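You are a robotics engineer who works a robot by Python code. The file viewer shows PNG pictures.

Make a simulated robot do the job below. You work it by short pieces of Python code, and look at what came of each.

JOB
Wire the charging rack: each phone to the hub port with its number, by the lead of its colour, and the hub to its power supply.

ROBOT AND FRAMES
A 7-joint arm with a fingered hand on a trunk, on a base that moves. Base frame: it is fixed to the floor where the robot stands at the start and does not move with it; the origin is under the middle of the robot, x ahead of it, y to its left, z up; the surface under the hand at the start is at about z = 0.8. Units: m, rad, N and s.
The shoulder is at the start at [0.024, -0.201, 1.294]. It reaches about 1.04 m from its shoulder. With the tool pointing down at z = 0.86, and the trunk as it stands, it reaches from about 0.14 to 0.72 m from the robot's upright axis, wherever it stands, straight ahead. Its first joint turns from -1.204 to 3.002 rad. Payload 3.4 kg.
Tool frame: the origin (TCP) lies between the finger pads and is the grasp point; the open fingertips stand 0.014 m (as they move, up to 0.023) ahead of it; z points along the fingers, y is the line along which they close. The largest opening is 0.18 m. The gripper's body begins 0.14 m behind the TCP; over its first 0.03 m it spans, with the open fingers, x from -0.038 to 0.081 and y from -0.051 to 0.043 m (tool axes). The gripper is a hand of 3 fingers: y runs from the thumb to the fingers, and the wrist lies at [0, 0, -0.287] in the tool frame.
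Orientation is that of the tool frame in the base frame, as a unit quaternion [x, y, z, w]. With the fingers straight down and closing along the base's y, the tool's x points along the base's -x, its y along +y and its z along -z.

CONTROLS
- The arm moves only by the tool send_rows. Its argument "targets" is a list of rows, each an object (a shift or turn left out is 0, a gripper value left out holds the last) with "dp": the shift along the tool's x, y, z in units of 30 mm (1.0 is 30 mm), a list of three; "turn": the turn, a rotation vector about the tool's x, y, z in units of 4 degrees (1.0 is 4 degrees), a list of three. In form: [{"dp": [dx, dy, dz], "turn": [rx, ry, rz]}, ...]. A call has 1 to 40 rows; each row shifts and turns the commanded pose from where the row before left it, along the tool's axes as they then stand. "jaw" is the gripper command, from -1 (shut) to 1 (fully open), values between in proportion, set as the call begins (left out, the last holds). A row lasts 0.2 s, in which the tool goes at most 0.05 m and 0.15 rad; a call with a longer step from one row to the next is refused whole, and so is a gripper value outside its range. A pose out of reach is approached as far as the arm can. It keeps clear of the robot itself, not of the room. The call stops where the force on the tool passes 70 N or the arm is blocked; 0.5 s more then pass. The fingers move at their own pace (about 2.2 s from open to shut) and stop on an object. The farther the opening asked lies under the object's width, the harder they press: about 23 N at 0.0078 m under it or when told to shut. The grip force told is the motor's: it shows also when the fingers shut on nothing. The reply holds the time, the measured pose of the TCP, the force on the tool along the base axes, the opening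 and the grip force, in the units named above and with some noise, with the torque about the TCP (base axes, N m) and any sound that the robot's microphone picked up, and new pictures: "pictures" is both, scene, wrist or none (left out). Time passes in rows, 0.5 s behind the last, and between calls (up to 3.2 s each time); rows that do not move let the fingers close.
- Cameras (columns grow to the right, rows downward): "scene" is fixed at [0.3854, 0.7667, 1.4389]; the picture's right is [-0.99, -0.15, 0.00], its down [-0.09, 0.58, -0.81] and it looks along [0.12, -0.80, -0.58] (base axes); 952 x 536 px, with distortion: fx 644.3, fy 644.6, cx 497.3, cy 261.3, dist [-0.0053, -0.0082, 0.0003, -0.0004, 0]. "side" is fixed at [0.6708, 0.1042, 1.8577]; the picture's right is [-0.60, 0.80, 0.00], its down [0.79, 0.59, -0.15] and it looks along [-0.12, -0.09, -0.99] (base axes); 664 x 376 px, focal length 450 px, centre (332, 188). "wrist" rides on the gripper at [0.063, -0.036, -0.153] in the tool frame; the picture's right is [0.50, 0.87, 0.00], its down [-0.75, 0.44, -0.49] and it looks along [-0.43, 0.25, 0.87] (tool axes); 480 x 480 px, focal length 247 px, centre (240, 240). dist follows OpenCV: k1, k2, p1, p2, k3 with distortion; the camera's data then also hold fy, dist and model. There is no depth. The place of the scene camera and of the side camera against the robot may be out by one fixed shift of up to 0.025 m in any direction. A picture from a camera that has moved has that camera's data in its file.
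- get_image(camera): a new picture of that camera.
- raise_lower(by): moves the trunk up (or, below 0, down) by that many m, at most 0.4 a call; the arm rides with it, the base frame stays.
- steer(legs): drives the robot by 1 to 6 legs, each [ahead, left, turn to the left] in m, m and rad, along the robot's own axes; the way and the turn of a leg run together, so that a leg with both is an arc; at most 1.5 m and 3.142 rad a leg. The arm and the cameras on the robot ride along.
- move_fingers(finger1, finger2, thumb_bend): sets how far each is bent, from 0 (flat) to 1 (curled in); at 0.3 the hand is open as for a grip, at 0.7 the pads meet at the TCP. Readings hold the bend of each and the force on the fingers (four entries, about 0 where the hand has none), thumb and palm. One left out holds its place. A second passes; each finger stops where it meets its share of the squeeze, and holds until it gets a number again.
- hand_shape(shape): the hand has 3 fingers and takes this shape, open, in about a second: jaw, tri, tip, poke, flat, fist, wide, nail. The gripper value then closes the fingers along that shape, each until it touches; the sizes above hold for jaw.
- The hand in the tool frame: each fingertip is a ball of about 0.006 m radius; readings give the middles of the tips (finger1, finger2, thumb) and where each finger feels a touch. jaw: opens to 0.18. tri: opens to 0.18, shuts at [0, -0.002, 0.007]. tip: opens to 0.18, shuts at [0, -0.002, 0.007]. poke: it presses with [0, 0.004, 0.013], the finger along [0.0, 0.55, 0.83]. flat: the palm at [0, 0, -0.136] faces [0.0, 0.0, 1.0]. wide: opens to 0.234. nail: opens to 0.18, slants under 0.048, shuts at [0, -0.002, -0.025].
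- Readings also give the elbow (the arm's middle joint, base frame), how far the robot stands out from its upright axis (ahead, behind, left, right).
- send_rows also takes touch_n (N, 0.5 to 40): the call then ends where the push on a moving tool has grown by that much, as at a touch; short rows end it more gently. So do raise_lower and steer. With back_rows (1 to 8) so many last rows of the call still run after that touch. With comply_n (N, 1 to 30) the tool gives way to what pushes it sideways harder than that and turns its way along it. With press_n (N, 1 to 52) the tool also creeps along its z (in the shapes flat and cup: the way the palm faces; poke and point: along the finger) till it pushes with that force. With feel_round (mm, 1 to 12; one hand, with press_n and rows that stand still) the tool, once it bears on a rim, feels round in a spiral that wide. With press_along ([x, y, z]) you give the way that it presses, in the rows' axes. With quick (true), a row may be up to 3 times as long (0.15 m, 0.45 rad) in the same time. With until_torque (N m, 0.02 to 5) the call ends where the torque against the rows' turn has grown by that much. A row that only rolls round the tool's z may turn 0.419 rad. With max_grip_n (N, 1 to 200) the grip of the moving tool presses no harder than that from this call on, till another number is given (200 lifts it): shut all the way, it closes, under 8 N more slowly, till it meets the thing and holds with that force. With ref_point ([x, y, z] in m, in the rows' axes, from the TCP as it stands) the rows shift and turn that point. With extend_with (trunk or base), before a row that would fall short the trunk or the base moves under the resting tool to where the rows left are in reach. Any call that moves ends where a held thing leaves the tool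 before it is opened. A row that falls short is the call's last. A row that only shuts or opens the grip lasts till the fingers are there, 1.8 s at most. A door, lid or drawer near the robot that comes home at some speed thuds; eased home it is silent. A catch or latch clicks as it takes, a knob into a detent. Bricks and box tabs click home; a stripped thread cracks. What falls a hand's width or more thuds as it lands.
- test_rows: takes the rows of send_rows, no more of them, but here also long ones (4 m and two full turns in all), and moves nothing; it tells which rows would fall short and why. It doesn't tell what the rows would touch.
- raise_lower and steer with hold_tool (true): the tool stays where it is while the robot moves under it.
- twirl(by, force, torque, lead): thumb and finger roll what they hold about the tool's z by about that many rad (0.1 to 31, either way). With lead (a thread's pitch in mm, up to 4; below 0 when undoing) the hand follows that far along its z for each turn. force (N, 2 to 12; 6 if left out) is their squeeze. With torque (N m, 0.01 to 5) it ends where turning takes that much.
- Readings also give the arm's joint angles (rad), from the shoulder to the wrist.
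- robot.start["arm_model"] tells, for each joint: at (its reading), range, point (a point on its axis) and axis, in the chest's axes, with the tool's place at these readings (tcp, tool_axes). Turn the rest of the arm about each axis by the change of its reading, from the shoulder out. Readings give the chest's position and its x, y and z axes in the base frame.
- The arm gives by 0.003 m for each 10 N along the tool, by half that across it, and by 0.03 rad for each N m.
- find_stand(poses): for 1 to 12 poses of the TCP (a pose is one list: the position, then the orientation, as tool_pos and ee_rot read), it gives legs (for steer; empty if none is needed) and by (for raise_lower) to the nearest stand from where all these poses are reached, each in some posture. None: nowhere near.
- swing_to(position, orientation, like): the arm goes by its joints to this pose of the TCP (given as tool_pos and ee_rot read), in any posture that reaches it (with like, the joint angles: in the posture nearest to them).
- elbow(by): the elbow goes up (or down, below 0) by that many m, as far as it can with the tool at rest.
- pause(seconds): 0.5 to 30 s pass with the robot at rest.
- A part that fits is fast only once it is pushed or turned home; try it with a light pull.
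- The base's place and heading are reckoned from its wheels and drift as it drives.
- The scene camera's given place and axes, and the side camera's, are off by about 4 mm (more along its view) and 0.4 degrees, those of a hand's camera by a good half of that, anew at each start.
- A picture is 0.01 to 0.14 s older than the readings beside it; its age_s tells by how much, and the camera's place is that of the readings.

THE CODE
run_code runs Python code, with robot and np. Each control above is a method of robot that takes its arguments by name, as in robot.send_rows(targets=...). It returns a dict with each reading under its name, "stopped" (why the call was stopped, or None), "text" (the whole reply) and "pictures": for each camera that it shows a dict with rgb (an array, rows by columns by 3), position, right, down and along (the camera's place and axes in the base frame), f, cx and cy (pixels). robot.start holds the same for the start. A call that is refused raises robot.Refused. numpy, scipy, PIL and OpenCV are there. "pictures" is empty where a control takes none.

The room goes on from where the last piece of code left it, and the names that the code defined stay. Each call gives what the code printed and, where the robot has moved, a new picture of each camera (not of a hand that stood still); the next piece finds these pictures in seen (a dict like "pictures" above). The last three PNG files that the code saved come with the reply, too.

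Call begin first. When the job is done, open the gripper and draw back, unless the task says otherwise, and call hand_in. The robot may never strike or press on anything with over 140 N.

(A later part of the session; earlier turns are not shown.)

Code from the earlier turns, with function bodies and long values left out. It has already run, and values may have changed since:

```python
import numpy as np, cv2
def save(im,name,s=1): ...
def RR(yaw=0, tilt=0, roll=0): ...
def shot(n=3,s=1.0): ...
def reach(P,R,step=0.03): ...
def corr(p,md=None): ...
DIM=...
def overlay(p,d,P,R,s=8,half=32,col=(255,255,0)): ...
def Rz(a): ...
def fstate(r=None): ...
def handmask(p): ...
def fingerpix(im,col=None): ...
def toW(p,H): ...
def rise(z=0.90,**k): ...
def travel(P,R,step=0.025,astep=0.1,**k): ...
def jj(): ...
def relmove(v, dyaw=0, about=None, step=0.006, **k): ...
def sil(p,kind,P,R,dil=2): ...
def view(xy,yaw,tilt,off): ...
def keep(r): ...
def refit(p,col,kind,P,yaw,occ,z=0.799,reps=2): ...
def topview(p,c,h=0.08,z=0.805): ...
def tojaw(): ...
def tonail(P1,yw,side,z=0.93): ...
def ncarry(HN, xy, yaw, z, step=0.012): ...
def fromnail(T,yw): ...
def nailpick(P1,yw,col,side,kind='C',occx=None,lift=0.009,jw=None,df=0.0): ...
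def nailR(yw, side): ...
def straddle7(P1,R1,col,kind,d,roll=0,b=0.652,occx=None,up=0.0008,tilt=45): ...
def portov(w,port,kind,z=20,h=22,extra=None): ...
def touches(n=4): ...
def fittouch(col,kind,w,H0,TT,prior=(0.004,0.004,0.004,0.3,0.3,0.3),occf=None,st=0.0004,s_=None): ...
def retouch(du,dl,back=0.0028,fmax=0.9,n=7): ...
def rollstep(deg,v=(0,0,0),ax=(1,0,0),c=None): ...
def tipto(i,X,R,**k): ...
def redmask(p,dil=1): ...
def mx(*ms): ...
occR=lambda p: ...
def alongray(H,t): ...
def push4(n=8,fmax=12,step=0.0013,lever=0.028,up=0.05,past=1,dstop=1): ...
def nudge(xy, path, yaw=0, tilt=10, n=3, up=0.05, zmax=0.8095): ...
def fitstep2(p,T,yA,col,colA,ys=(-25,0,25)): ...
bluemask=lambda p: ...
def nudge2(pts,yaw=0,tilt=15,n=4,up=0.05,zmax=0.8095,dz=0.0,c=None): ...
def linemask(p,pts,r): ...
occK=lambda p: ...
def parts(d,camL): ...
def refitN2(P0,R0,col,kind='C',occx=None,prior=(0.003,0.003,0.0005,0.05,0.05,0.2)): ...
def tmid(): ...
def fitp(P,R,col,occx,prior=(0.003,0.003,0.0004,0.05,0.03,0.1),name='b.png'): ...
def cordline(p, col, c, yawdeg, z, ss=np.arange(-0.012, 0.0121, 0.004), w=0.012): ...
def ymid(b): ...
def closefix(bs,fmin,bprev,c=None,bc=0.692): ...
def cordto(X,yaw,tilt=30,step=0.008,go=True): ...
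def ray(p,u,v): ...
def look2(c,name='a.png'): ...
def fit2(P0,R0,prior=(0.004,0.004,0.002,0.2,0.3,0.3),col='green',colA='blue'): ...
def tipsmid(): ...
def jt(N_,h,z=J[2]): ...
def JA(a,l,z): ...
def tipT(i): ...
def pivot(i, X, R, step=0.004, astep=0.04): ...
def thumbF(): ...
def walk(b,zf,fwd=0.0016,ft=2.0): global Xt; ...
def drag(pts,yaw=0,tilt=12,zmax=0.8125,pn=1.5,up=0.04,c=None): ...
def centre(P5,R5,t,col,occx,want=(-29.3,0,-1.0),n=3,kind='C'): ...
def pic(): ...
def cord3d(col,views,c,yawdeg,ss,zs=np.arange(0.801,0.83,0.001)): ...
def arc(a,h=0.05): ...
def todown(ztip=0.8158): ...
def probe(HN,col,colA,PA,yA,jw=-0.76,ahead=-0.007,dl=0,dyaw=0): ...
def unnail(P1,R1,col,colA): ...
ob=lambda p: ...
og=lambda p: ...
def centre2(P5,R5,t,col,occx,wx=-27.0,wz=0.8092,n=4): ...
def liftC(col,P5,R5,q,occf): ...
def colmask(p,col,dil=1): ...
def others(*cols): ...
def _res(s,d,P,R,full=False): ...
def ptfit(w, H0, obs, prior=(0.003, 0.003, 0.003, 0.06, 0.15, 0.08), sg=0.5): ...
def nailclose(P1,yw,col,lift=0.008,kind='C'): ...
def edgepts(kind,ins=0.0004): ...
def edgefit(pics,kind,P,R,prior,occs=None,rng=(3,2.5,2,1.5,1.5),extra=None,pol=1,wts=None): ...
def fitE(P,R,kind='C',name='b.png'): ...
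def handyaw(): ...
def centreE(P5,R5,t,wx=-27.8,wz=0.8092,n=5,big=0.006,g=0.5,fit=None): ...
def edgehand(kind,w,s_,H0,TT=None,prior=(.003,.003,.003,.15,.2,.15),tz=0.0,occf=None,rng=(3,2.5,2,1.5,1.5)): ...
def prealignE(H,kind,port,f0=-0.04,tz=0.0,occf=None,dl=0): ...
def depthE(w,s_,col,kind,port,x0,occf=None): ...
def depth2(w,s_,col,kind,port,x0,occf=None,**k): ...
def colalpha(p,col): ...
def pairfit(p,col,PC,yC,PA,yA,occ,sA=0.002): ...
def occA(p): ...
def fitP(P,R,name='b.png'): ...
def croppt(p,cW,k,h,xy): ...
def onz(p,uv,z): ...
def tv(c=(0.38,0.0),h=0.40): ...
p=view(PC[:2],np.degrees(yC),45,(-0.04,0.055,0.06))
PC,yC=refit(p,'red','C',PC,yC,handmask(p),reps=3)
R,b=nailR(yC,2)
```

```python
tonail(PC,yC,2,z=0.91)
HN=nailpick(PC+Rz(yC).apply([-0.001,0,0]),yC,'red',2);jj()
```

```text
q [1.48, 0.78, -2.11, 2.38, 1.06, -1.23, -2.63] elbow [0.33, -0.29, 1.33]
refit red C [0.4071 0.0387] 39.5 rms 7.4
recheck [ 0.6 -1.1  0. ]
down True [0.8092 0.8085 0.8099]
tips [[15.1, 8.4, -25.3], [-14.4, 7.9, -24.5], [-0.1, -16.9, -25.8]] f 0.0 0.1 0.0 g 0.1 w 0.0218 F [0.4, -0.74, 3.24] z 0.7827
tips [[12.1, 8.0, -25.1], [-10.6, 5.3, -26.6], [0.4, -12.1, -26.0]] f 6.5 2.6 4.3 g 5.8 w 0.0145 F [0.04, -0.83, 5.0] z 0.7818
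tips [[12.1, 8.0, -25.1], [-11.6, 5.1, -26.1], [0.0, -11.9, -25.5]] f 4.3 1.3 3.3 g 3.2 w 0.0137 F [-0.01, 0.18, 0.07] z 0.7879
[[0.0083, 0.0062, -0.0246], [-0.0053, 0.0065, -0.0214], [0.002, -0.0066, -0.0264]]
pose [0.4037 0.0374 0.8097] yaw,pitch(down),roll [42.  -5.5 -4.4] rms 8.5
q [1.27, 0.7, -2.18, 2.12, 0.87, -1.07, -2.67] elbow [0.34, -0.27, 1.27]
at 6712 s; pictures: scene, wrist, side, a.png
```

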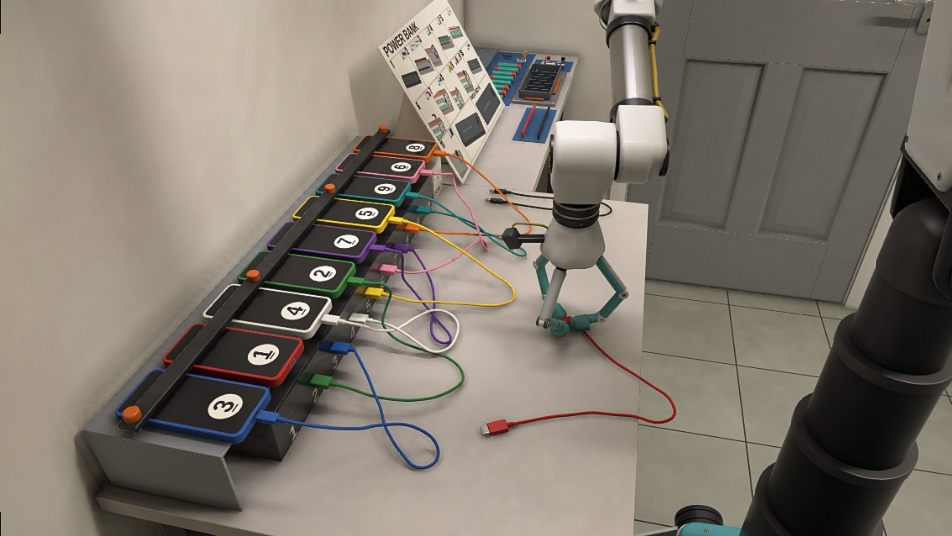

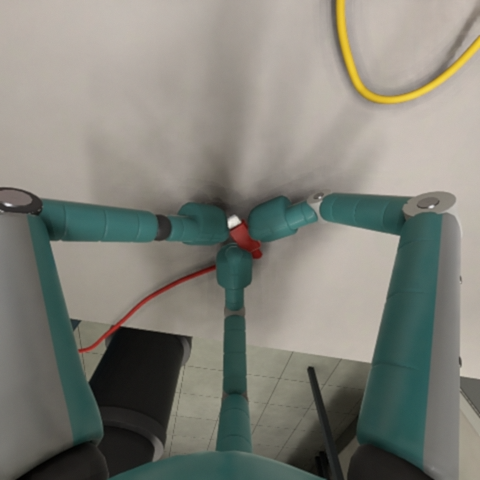

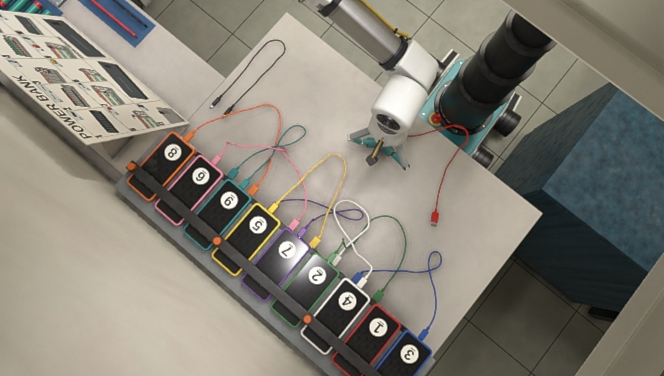

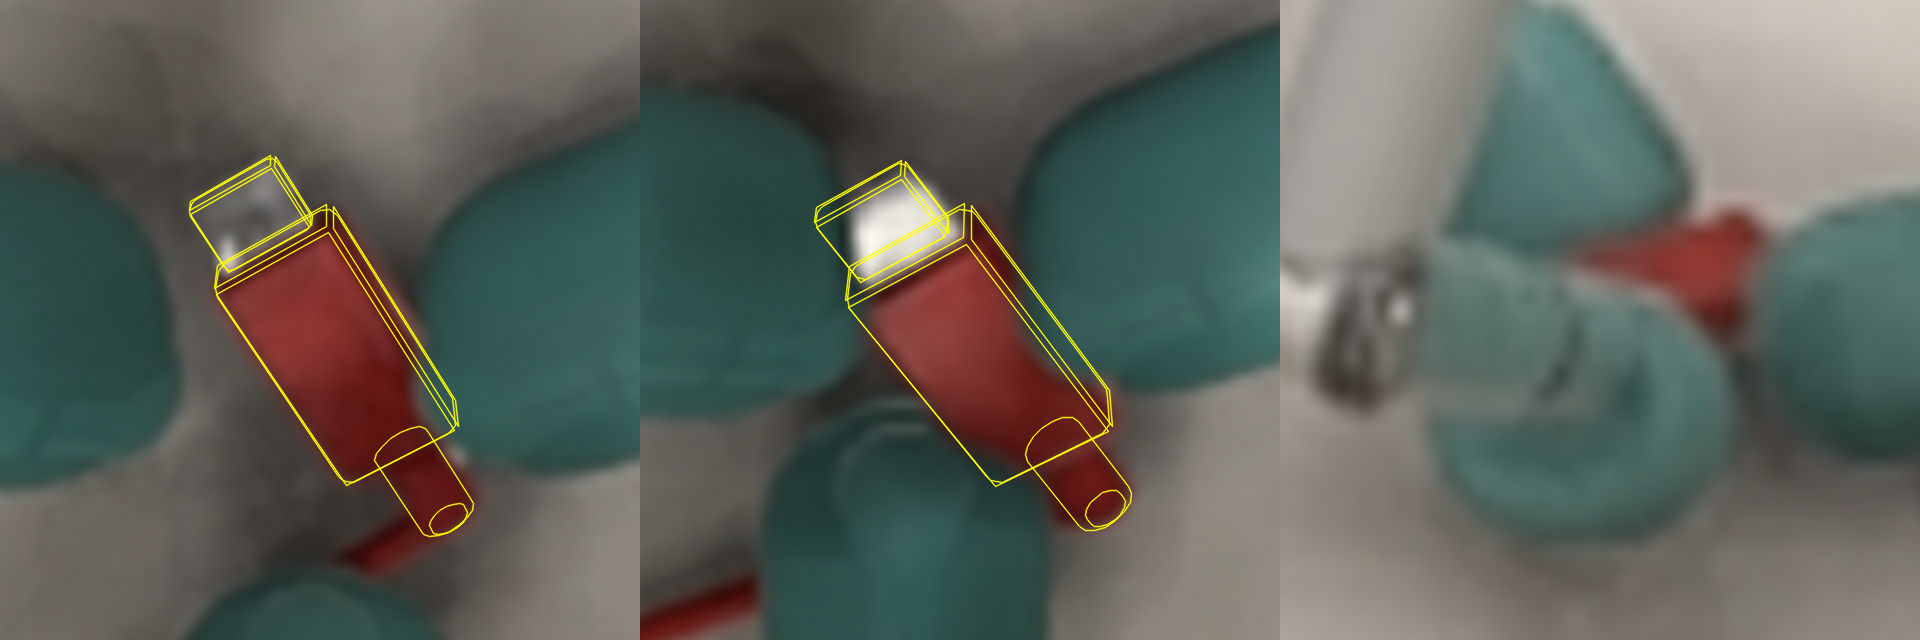

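```python
relmove([0,0,0.016]);fstate()
ims=[]
ncarry(HN,(0.44,0.09),20,0.827,step=0.008)
ncarry(HN,(0.475,0.18),15,0.827,step=0.008);ims.append(tv((0.40,0.18)))
ncarry(HN,(0.46,0.29),30,0.827,step=0.008);ims.append(tv((0.40,0.18)))
ncarry(HN,(0.456,0.205),21,0.827,step=0.008);ims.append(tv((0.40,0.18)))
save(np.hstack(ims),'a.png');jj()
```

```text
tips [[12.1, 8.0, -25.1], [-11.6, 5.1, -26.1], [0.0, -11.9, -25.5]] f 4.2 1.2 3.2 g 3.5 w 0.0137 F [0.4, -0.8, -0.2] z 0.8051
tips [[12.1, 8.0, -25.1], [-10.4, 4.6, -25.8], [-0.3, -12.3, -25.3]] f 4.1 1.3 3.1 g 3.3 w 0.0127 F [-0.3, 0.1, -0.2] z 0.8066
tips [[12.5, 9.6, -24.1], [-9.4, 5.2, -26.4], [0.4, -11.8, -26.3]] f 4.3 1.4 3.2 g 3.2 w 0.013 F [-1.3, 0.1, -1.2] z 0.8058
tips [[12.0, 8.2, -25.7], [-9.4, 5.2, -26.4], [0.4, -11.8, -26.3]] f 4.2 1.2 3.4 g 3.5 w 0.0135 F [0.1, -0.7, 0.9] z 0.8057
tips [[11.6, 8.8, -25.4], [-10.6, 3.4, -25.7], [0.4, -11.8, -26.3]] f 3.9 1.1 3.1 g 3.2 w 0.0132 F [-0.3, 0.5, -0.1] z 0.8078
q [1.22, 0.3, -1.97, 1.84, 1.09, -1.2, -2.28] elbow [0.39, -0.13, 1.23]
at 6726 s; pictures: scene, wrist, side, a.png
```

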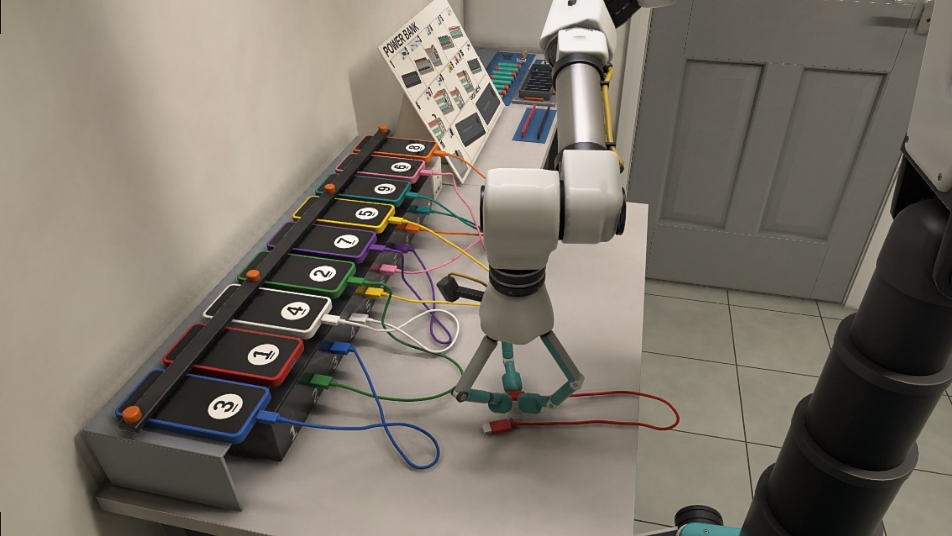

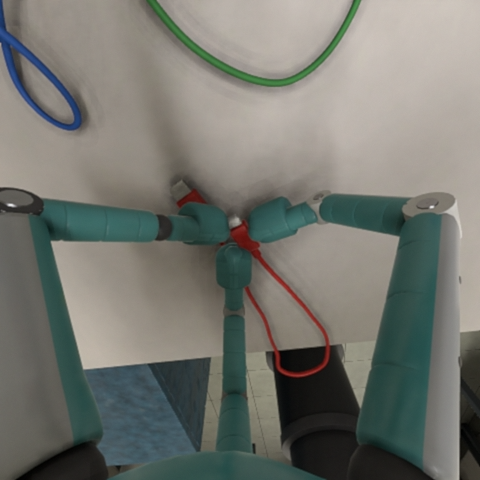

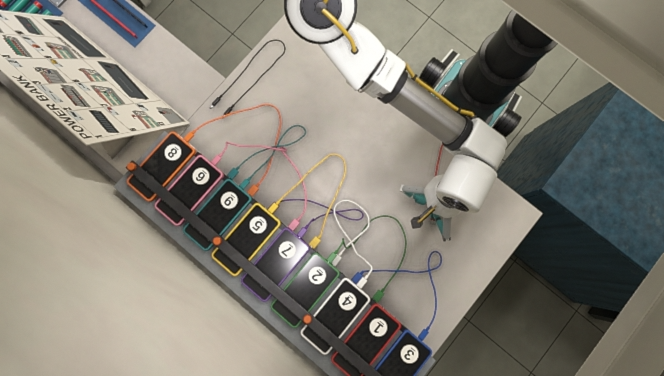

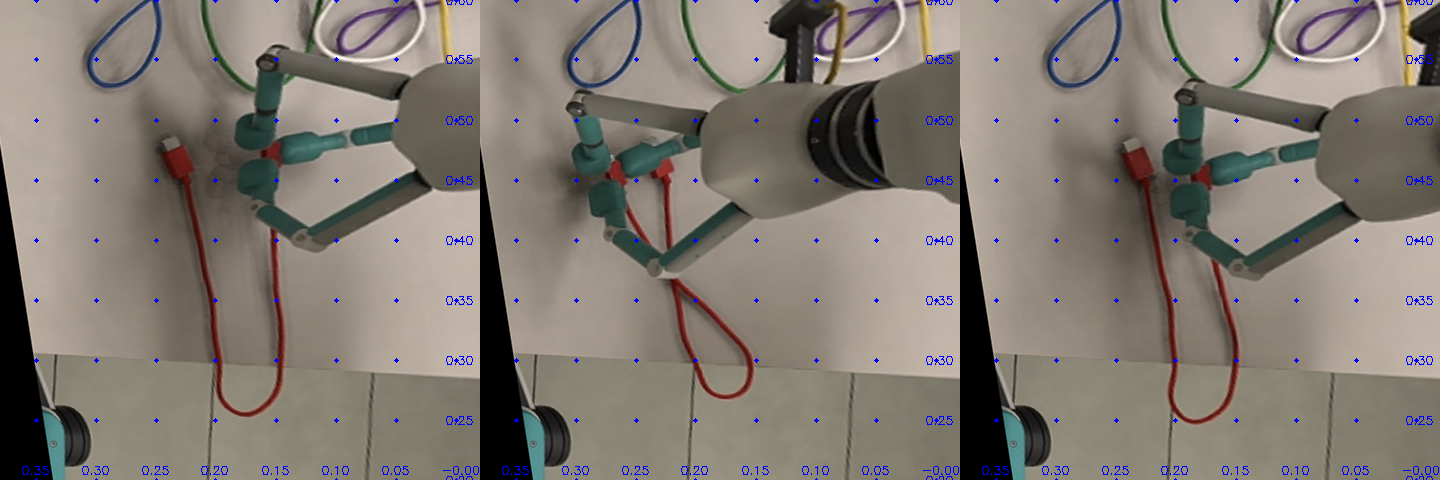

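```python
ncarry(HN,(0.445,0.222),21,0.827,step=0.006)
p=corr(shot(3,0.6));P0,R0=toW(p,HN)
occ=mx(fingerpix(p['rgb']),sil(p,'C',P0,R0))
PA,yA=refit(p,'red','A',np.array([0.4755,0.2395]),np.radians(25),occ,reps=3)
save(overlay(p,DIM['A'],PA,Rz(yA),8,40),'a.png')
occA=lambda q:sil(q,'A',PA,Rz(yA))
HN,p=refitN2(P0,R0,'red',occx=occA);P0,R0=toW(p,HN);print(P0,R0.as_euler('ZYX',degrees=True))
```

```text
tips [[11.7, 7.8, -24.7], [-9.6, 4.7, -26.9], [0.4, -11.8, -26.3]] f 4.4 1.4 3.1 g 4.1 w 0.0133 F [0.3, 0.1, -0.7] z 0.8045
refit red A [0.4657 0.2353] 21.8 rms 5.8
pose [0.443  0.2214 0.8271] yaw,pitch(down),roll [21.2  5.  -6.3] rms 10.1
[0.443  0.2214 0.8271] [21.2112  5.0273 -6.2965]
at 6729 s; pictures: scene, wrist, side, a.png, b.png
```

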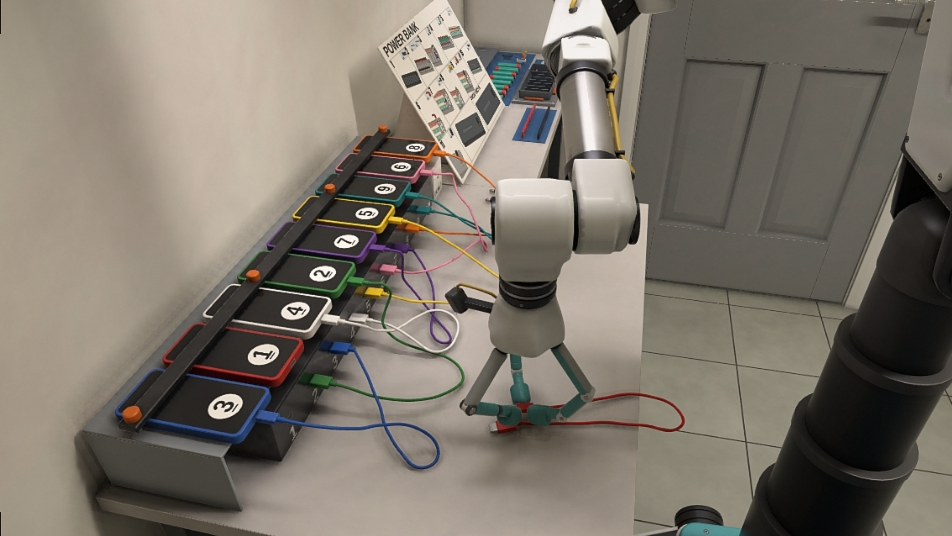

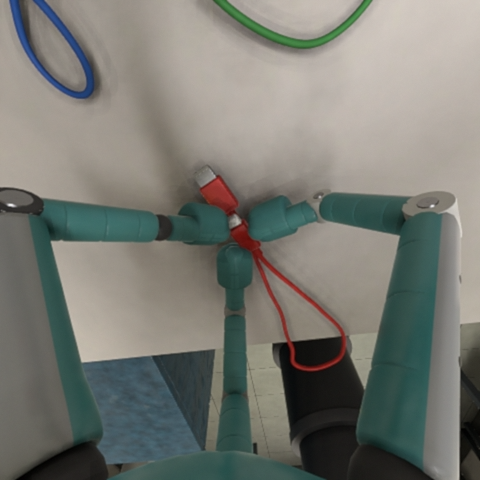

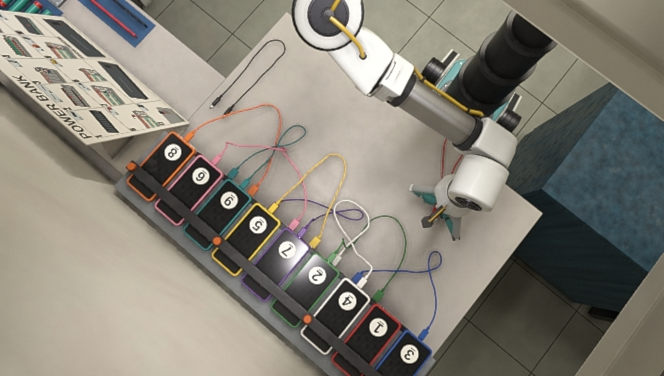

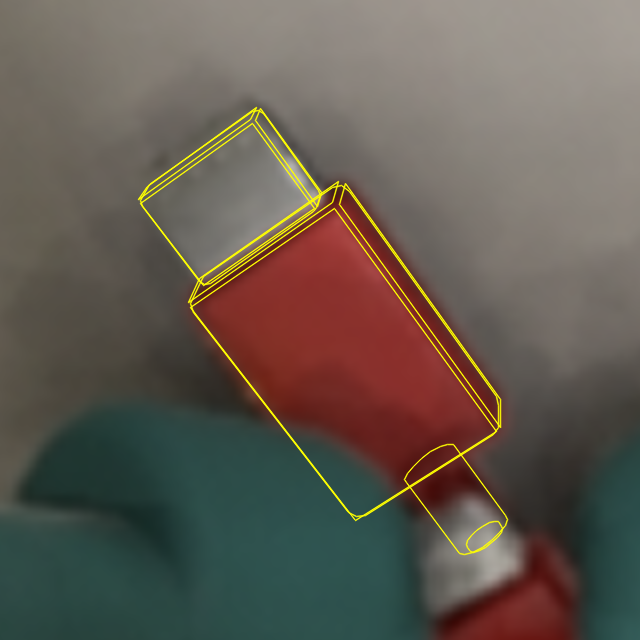

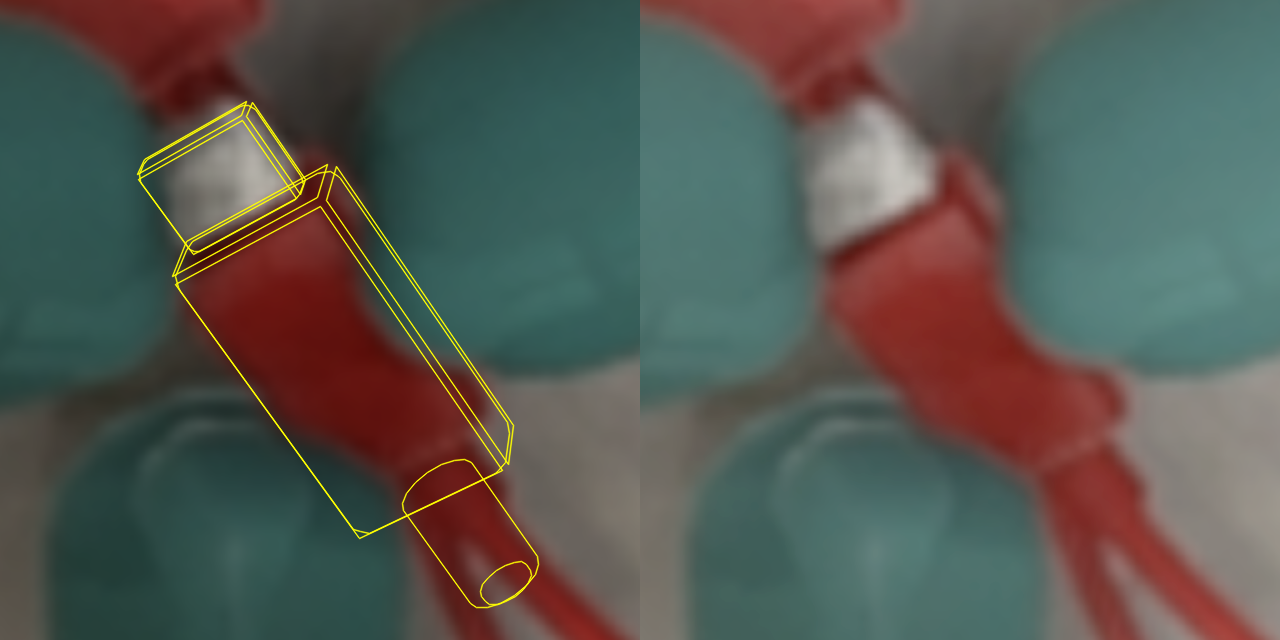

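```python
d=DIM['C'];print(d)
cW=P0-R0.apply([0.008,0,0])
obs=[(p,cW,10,32,(832-640,262),(0,d['W']/2-0.0005,d['H']/2)),(p,cW,10,32,(960-640,203),(0,-d['W']/2+0.0005,d['H']/2)),(p,cW,10,32,(1118-640,425),(-d['L'],-d['W']/2+0.0005,d['H']/2)),(p,cW,10,32,(1055-640,460),(-d['L'],0,d['H']/2)),(p,cW,10,32,(1122-640,505),(-d['L']-d['Lr'],0,0.001))]
HN=ptfit(p,HN,obs,prior=(.003,.003,.0015,.06,.15,.08));P0,R0=toW(p,HN);print(P0,R0.as_euler('ZYX',degrees=True))
save(overlay(p,DIM['C'],P0,R0,10,32),'a.png')
P1,R1=probe(HN,'red','red',PA,yA,jw=-0.78,ahead=-0.0075,dyaw=0)
```

```text
{'L': 0.0212, 'W': 0.0112, 'H': 0.0055, 'Ls': 0.0062, 'ws': 0.008, 'hs': 0.0026, 'Lr': 0.008, 'rr': 0.0026, 'e': 0.001, 'Lc': 0.0005}
d [ 0.1  0.1 -2.2] [ -2.4 -15.3  -4.7] res px [[-1.3, 0.2], [0.6, -0.1], [1.1, 0.2], [0.4, -0.6], [-0.7, 0.4]]
[0.443  0.2212 0.8249] [ 18.5261 -10.7227  -8.5634]
tips [[11.7, 7.8, -24.7], [-9.6, 4.7, -26.9], [0.4, -11.8, -26.3]] f 4.4 1.6 3.1 g 3.9 w 0.0133 F [-0.7, -0.3, -0.4] z 0.8
off [1.  0.5 0. ]
on step [0.8146 0.8153 0.8153] [0.5 0.3 1.2]
tips [[14.2, 9.0, -24.0], [-12.6, 6.3, -25.4], [-0.5, -14.5, -26.4]] f 0.3 0.0 0.1 g 0.0 w 0.0192 F [0.13, 0.11, 0.45] z 0.79
pose [0.4589 0.2337 0.8098] yaw,pitch(down),roll [26.6 -1.7 -9.5] rms 9.0
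moved [-0.4  1.2  0.4] 4.0 rel A [-6.9  1.   7.3]
at 6740 s; pictures: scene, wrist, side, a.png, b.png
```

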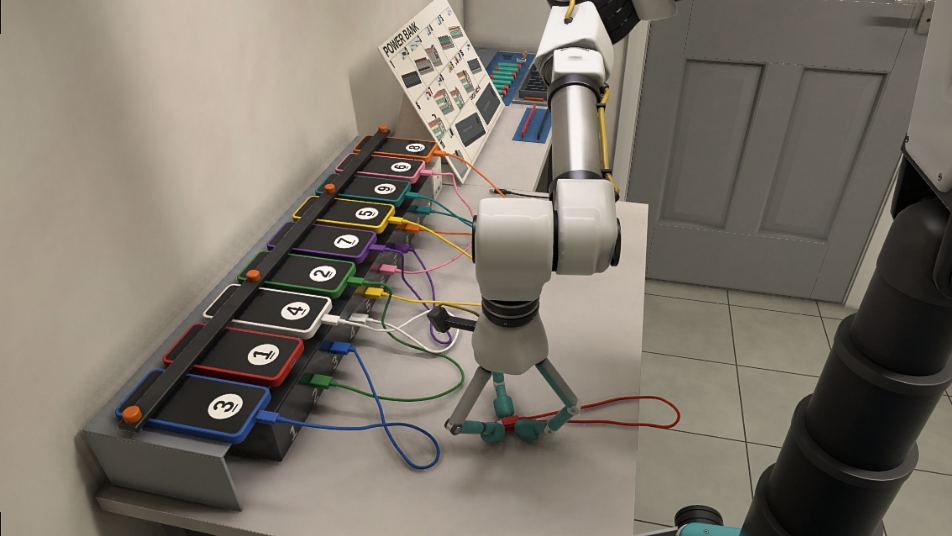

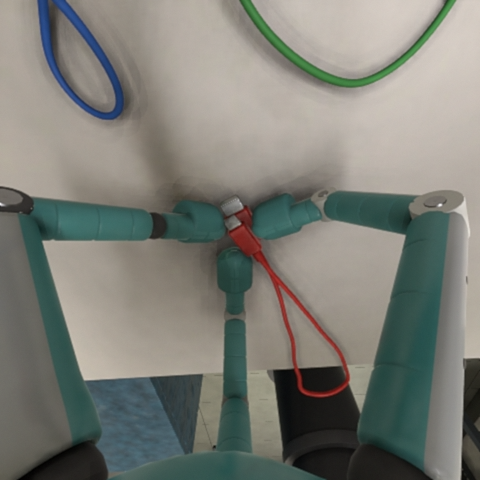

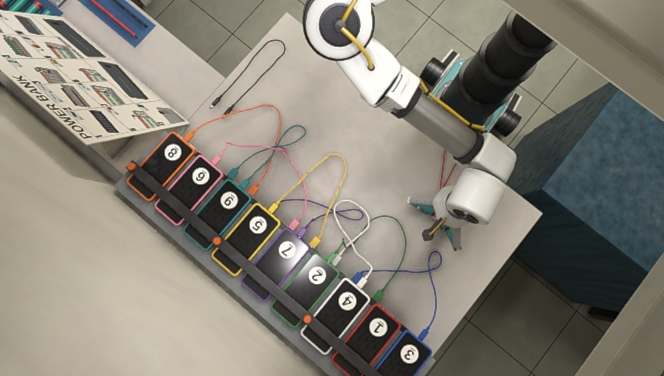

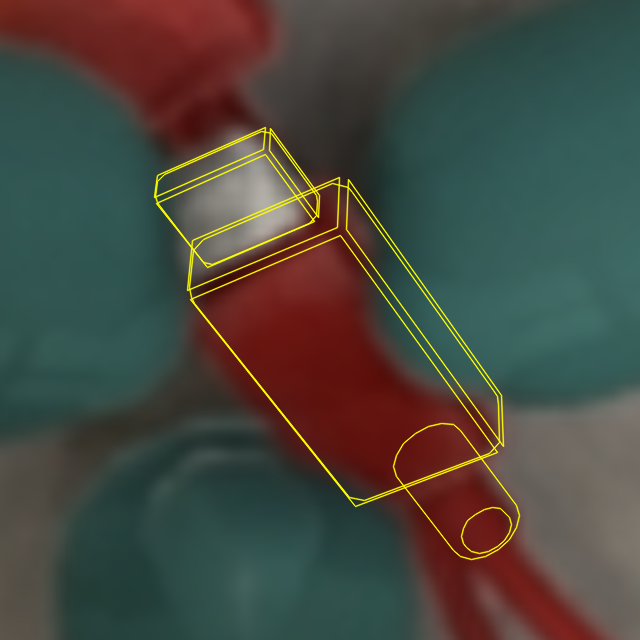

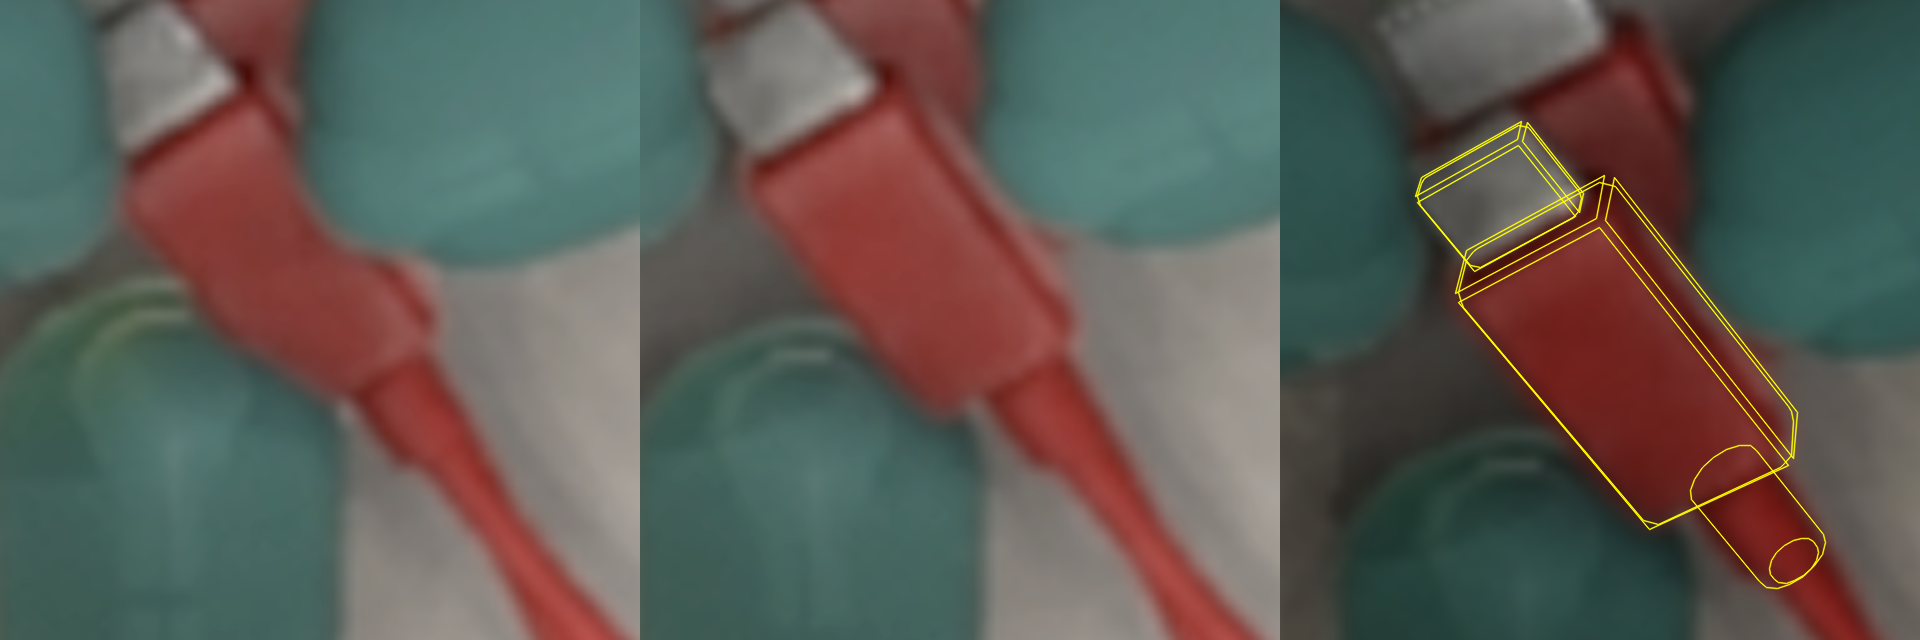

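```python
ok,P2,R2=unnail(P1,R1,'red','red');print(ok)
if ok:
    y2=R2.as_euler('ZYX')[0];p=fromnail(P2,yA)
    P4,y4,PA,yA=pairfit(p,'red',np.r_[P2[:2],0.8098],y2,PA,yA,handmask(p))
    save(np.hstack([overlay(p,DIM['C'],P4,Rz(y4),10,32),overlay(p,DIM['A'],PA,Rz(yA),10,32)]),'c.png');jj()
```

```text
pose [0.4593 0.2335 0.8101] yaw,pitch(down),roll [26.9  2.8 -9.2] rms 9.0
joint moved 2.6
pose [0.458  0.2328 0.81  ] yaw,pitch(down),roll [26.6  3.4 -9. ] rms 9.4
joint moved 3.0
True
pair C [0.4601 0.2336] 24.5 A [0.4657 0.2325] 18.7 rms 5.2
q [0.92, 0.32, -2.2, 2.09, -0.19, -1.52, -1.27] elbow [0.33, -0.14, 1.13]
at 6756 s; pictures: scene, wrist, side, b.png, a.png, c.png
```

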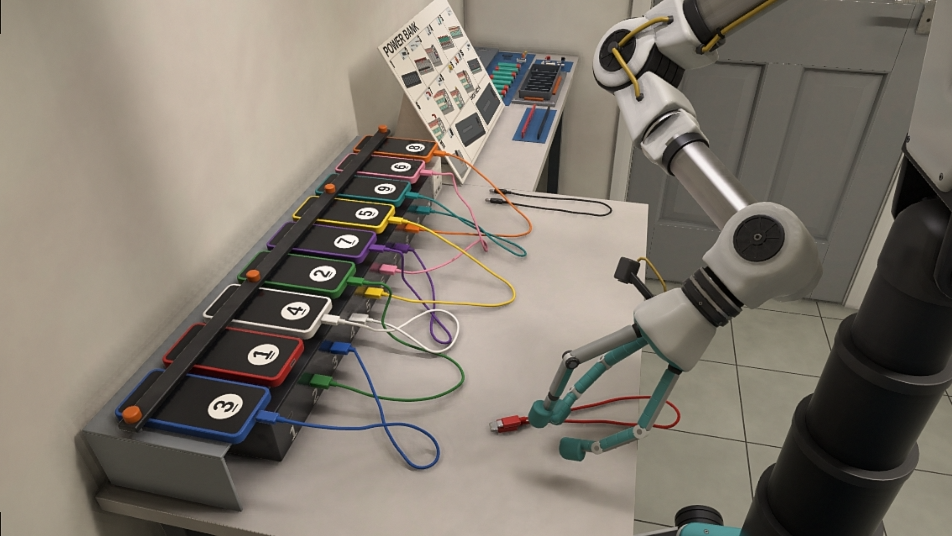

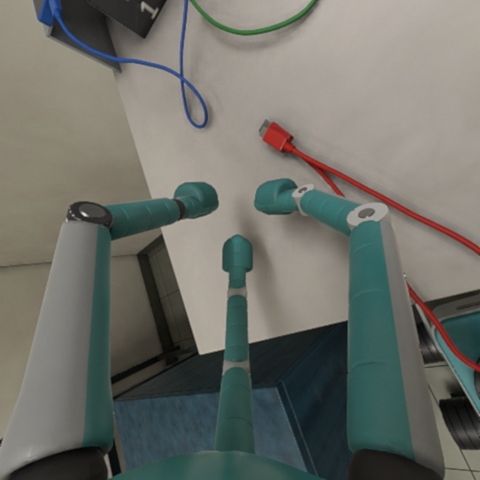

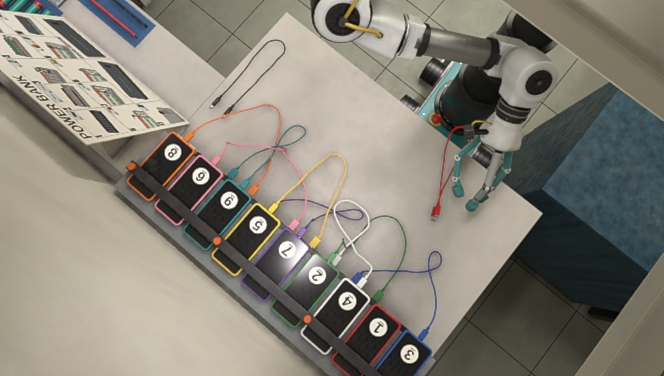

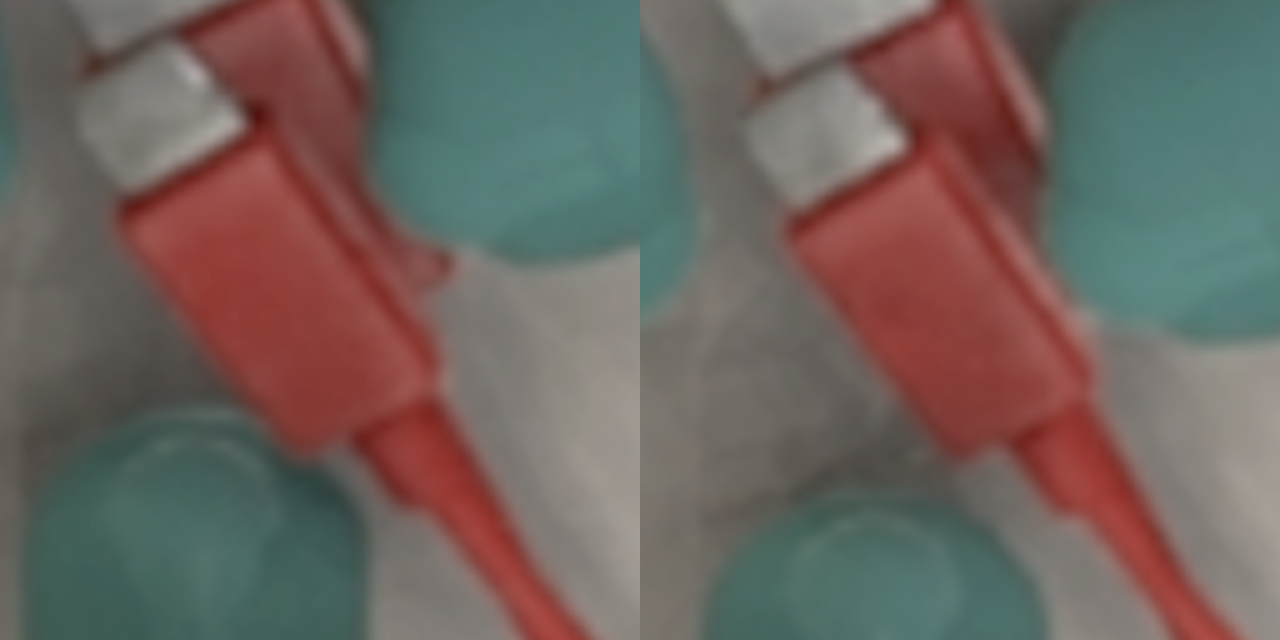

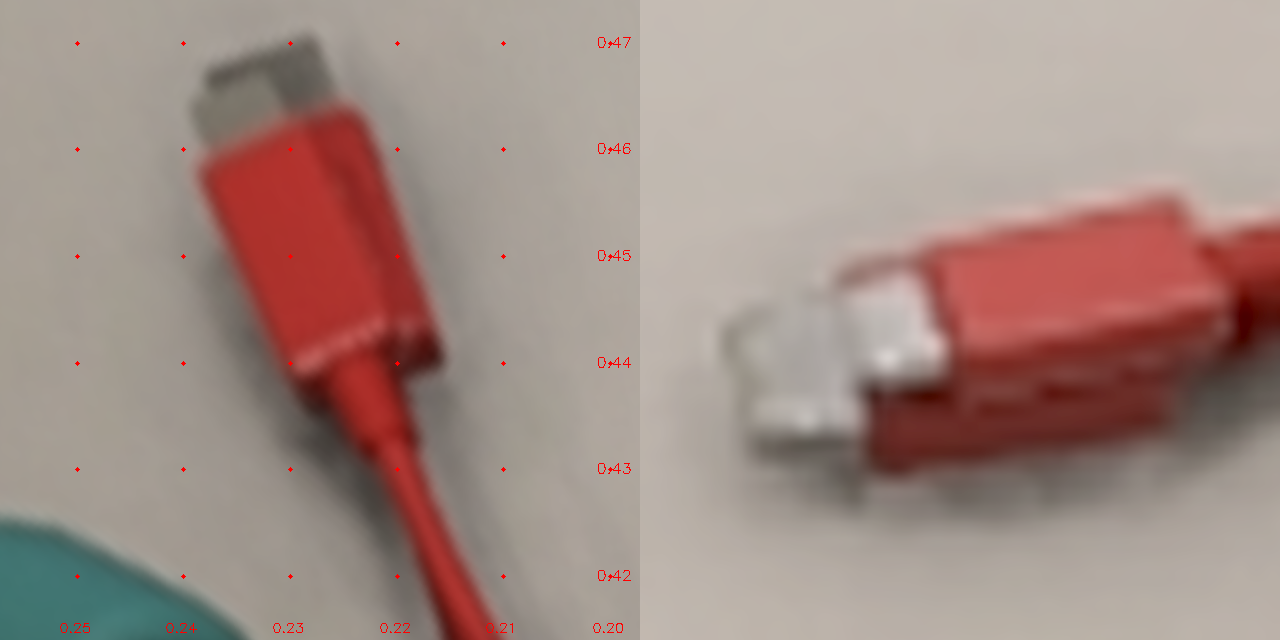

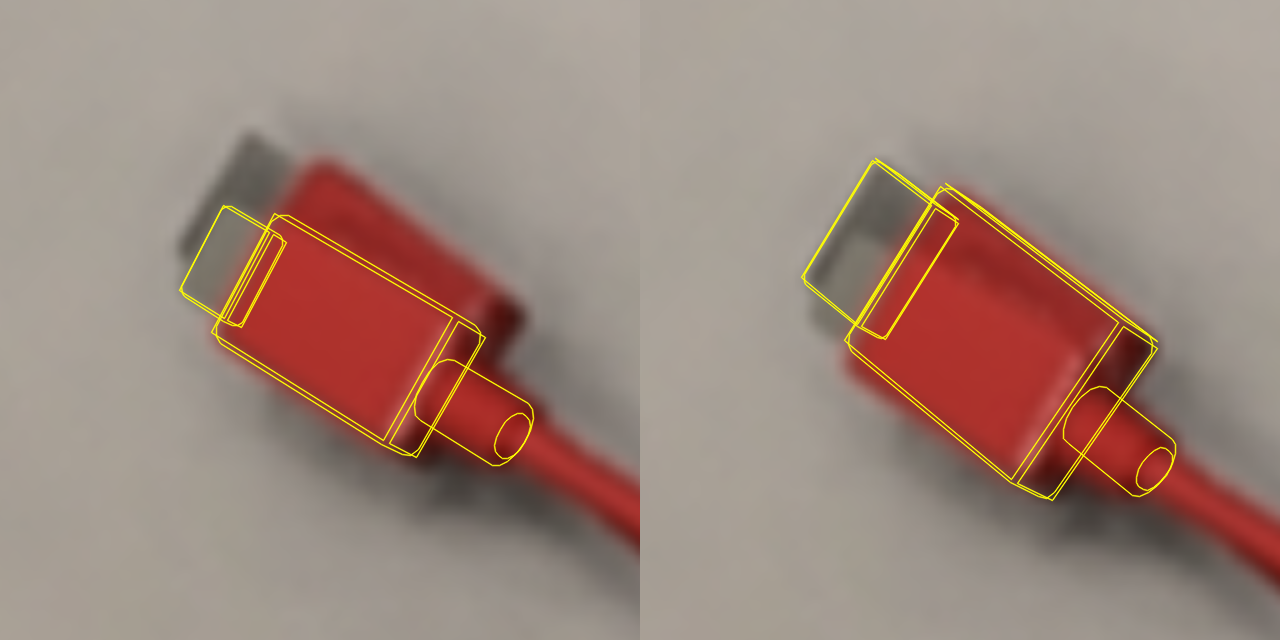

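```python
PD=dict(col='red',PA=PA,yA=yA,PC=P4,yC=y4)
def occA(q):
    m=sil(q,'A',PD['PA'],Rz(PD['yA'])).copy();m[sil(q,'C',PD['PC'],Rz(PD['yC']))>0]=0;return m
straddle7(P4-Rz(y4).apply([0.001,0,0]),Rz(y4),'red','C',0.0283,roll=0,b=0.666,tilt=36,occx=occA)
P5,R5,t=fitP(P4,Rz(y4));jj()
```

```text
(p, kind, P, R, dil=2)
down True [0.808 0.807 0.911]
pose [0.4592 0.2329 0.8102] yaw,pitch(down),roll [24.  -1.1  4. ] rms 13.8
tips in plug frame [[-31.2, -13.7, -1.3], [-31.1, 12.7, -1.9]] tip z [0.8066 0.8078]
pair C [0.4595 0.2345] 25.2 A [0.4652 0.2337] 19.5 rms 2.9
tips in plug frame [[-32.3, -14.2, -2.4], [-31.6, 12.2, -1.2]] tip z [0.8066 0.8078]
q [1.02, 0.44, -2.17, 2.05, -0.0, -1.24, -1.37] elbow [0.34, -0.19, 1.17]
at 6769 s; pictures: scene, wrist, side, b.png
```

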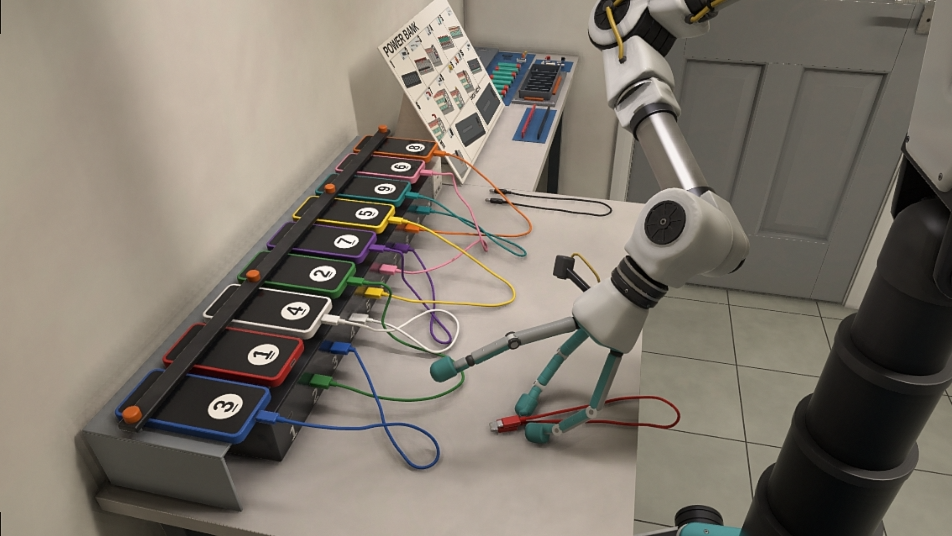

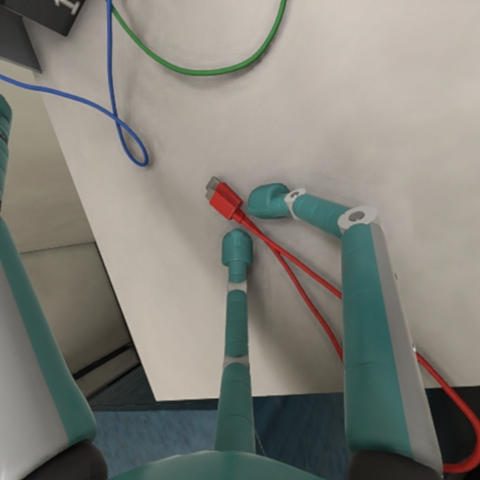

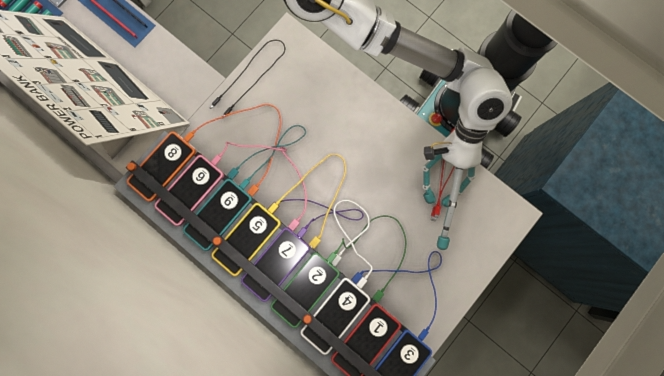

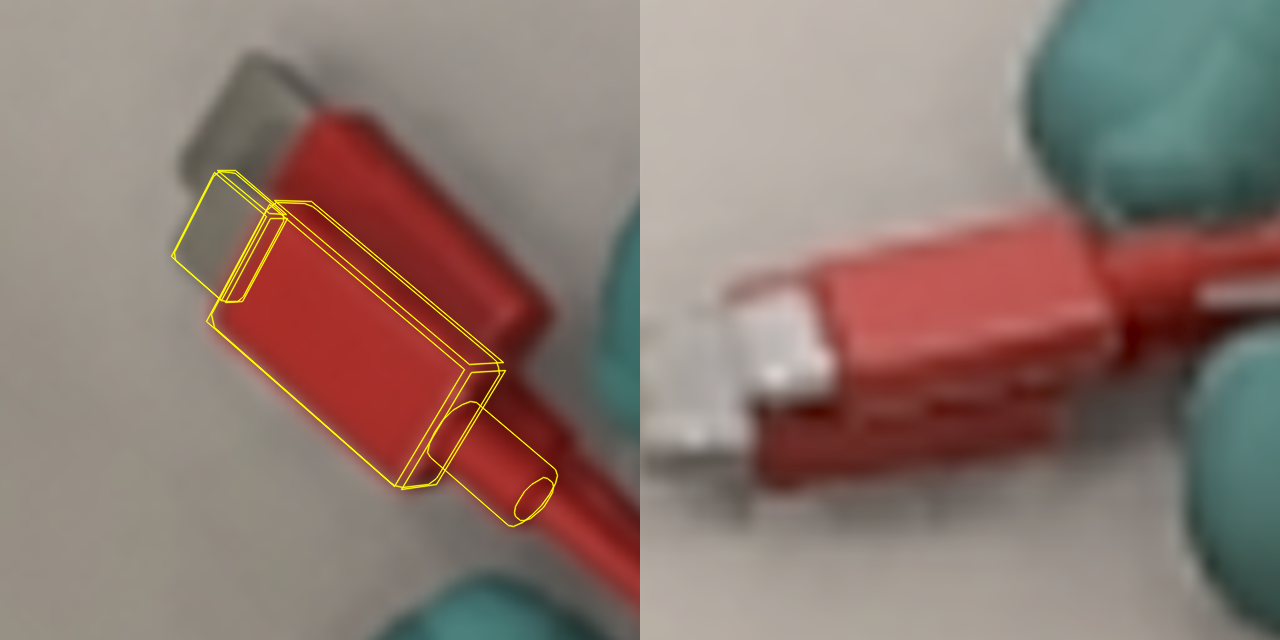

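```python
P5,R5,t=centreE(P5,R5,t,wx=-27.8,wz=0.8092,g=0.5,fit=fitP,n=7)
```

```text
pair C [0.4597 0.2336] 25.4 A [0.4654 0.2327] 19.3 rms 3.0
tips in plug frame [[-29.7, -12.2, -0.7], [-29.0, 14.2, 0.5]] tip z [0.8083 0.8095]
pair C [0.4591 0.2358] 25.5 A [0.4651 0.235 ] 19.3 rms 3.9
tips in plug frame [[-29.8, -15.0, 0.7], [-29.0, 11.4, 1.9]] tip z [0.8097 0.8109]
pair C [0.4596 0.2347] 25.0 A [0.4652 0.2338] 19.3 rms 3.1
tips in plug frame [[-28.1, -13.2, -0.8], [-27.5, 13.2, 0.4]] tip z [0.8082 0.8094]
centred
at 6773 s; pictures: scene, wrist, side, b.png
```

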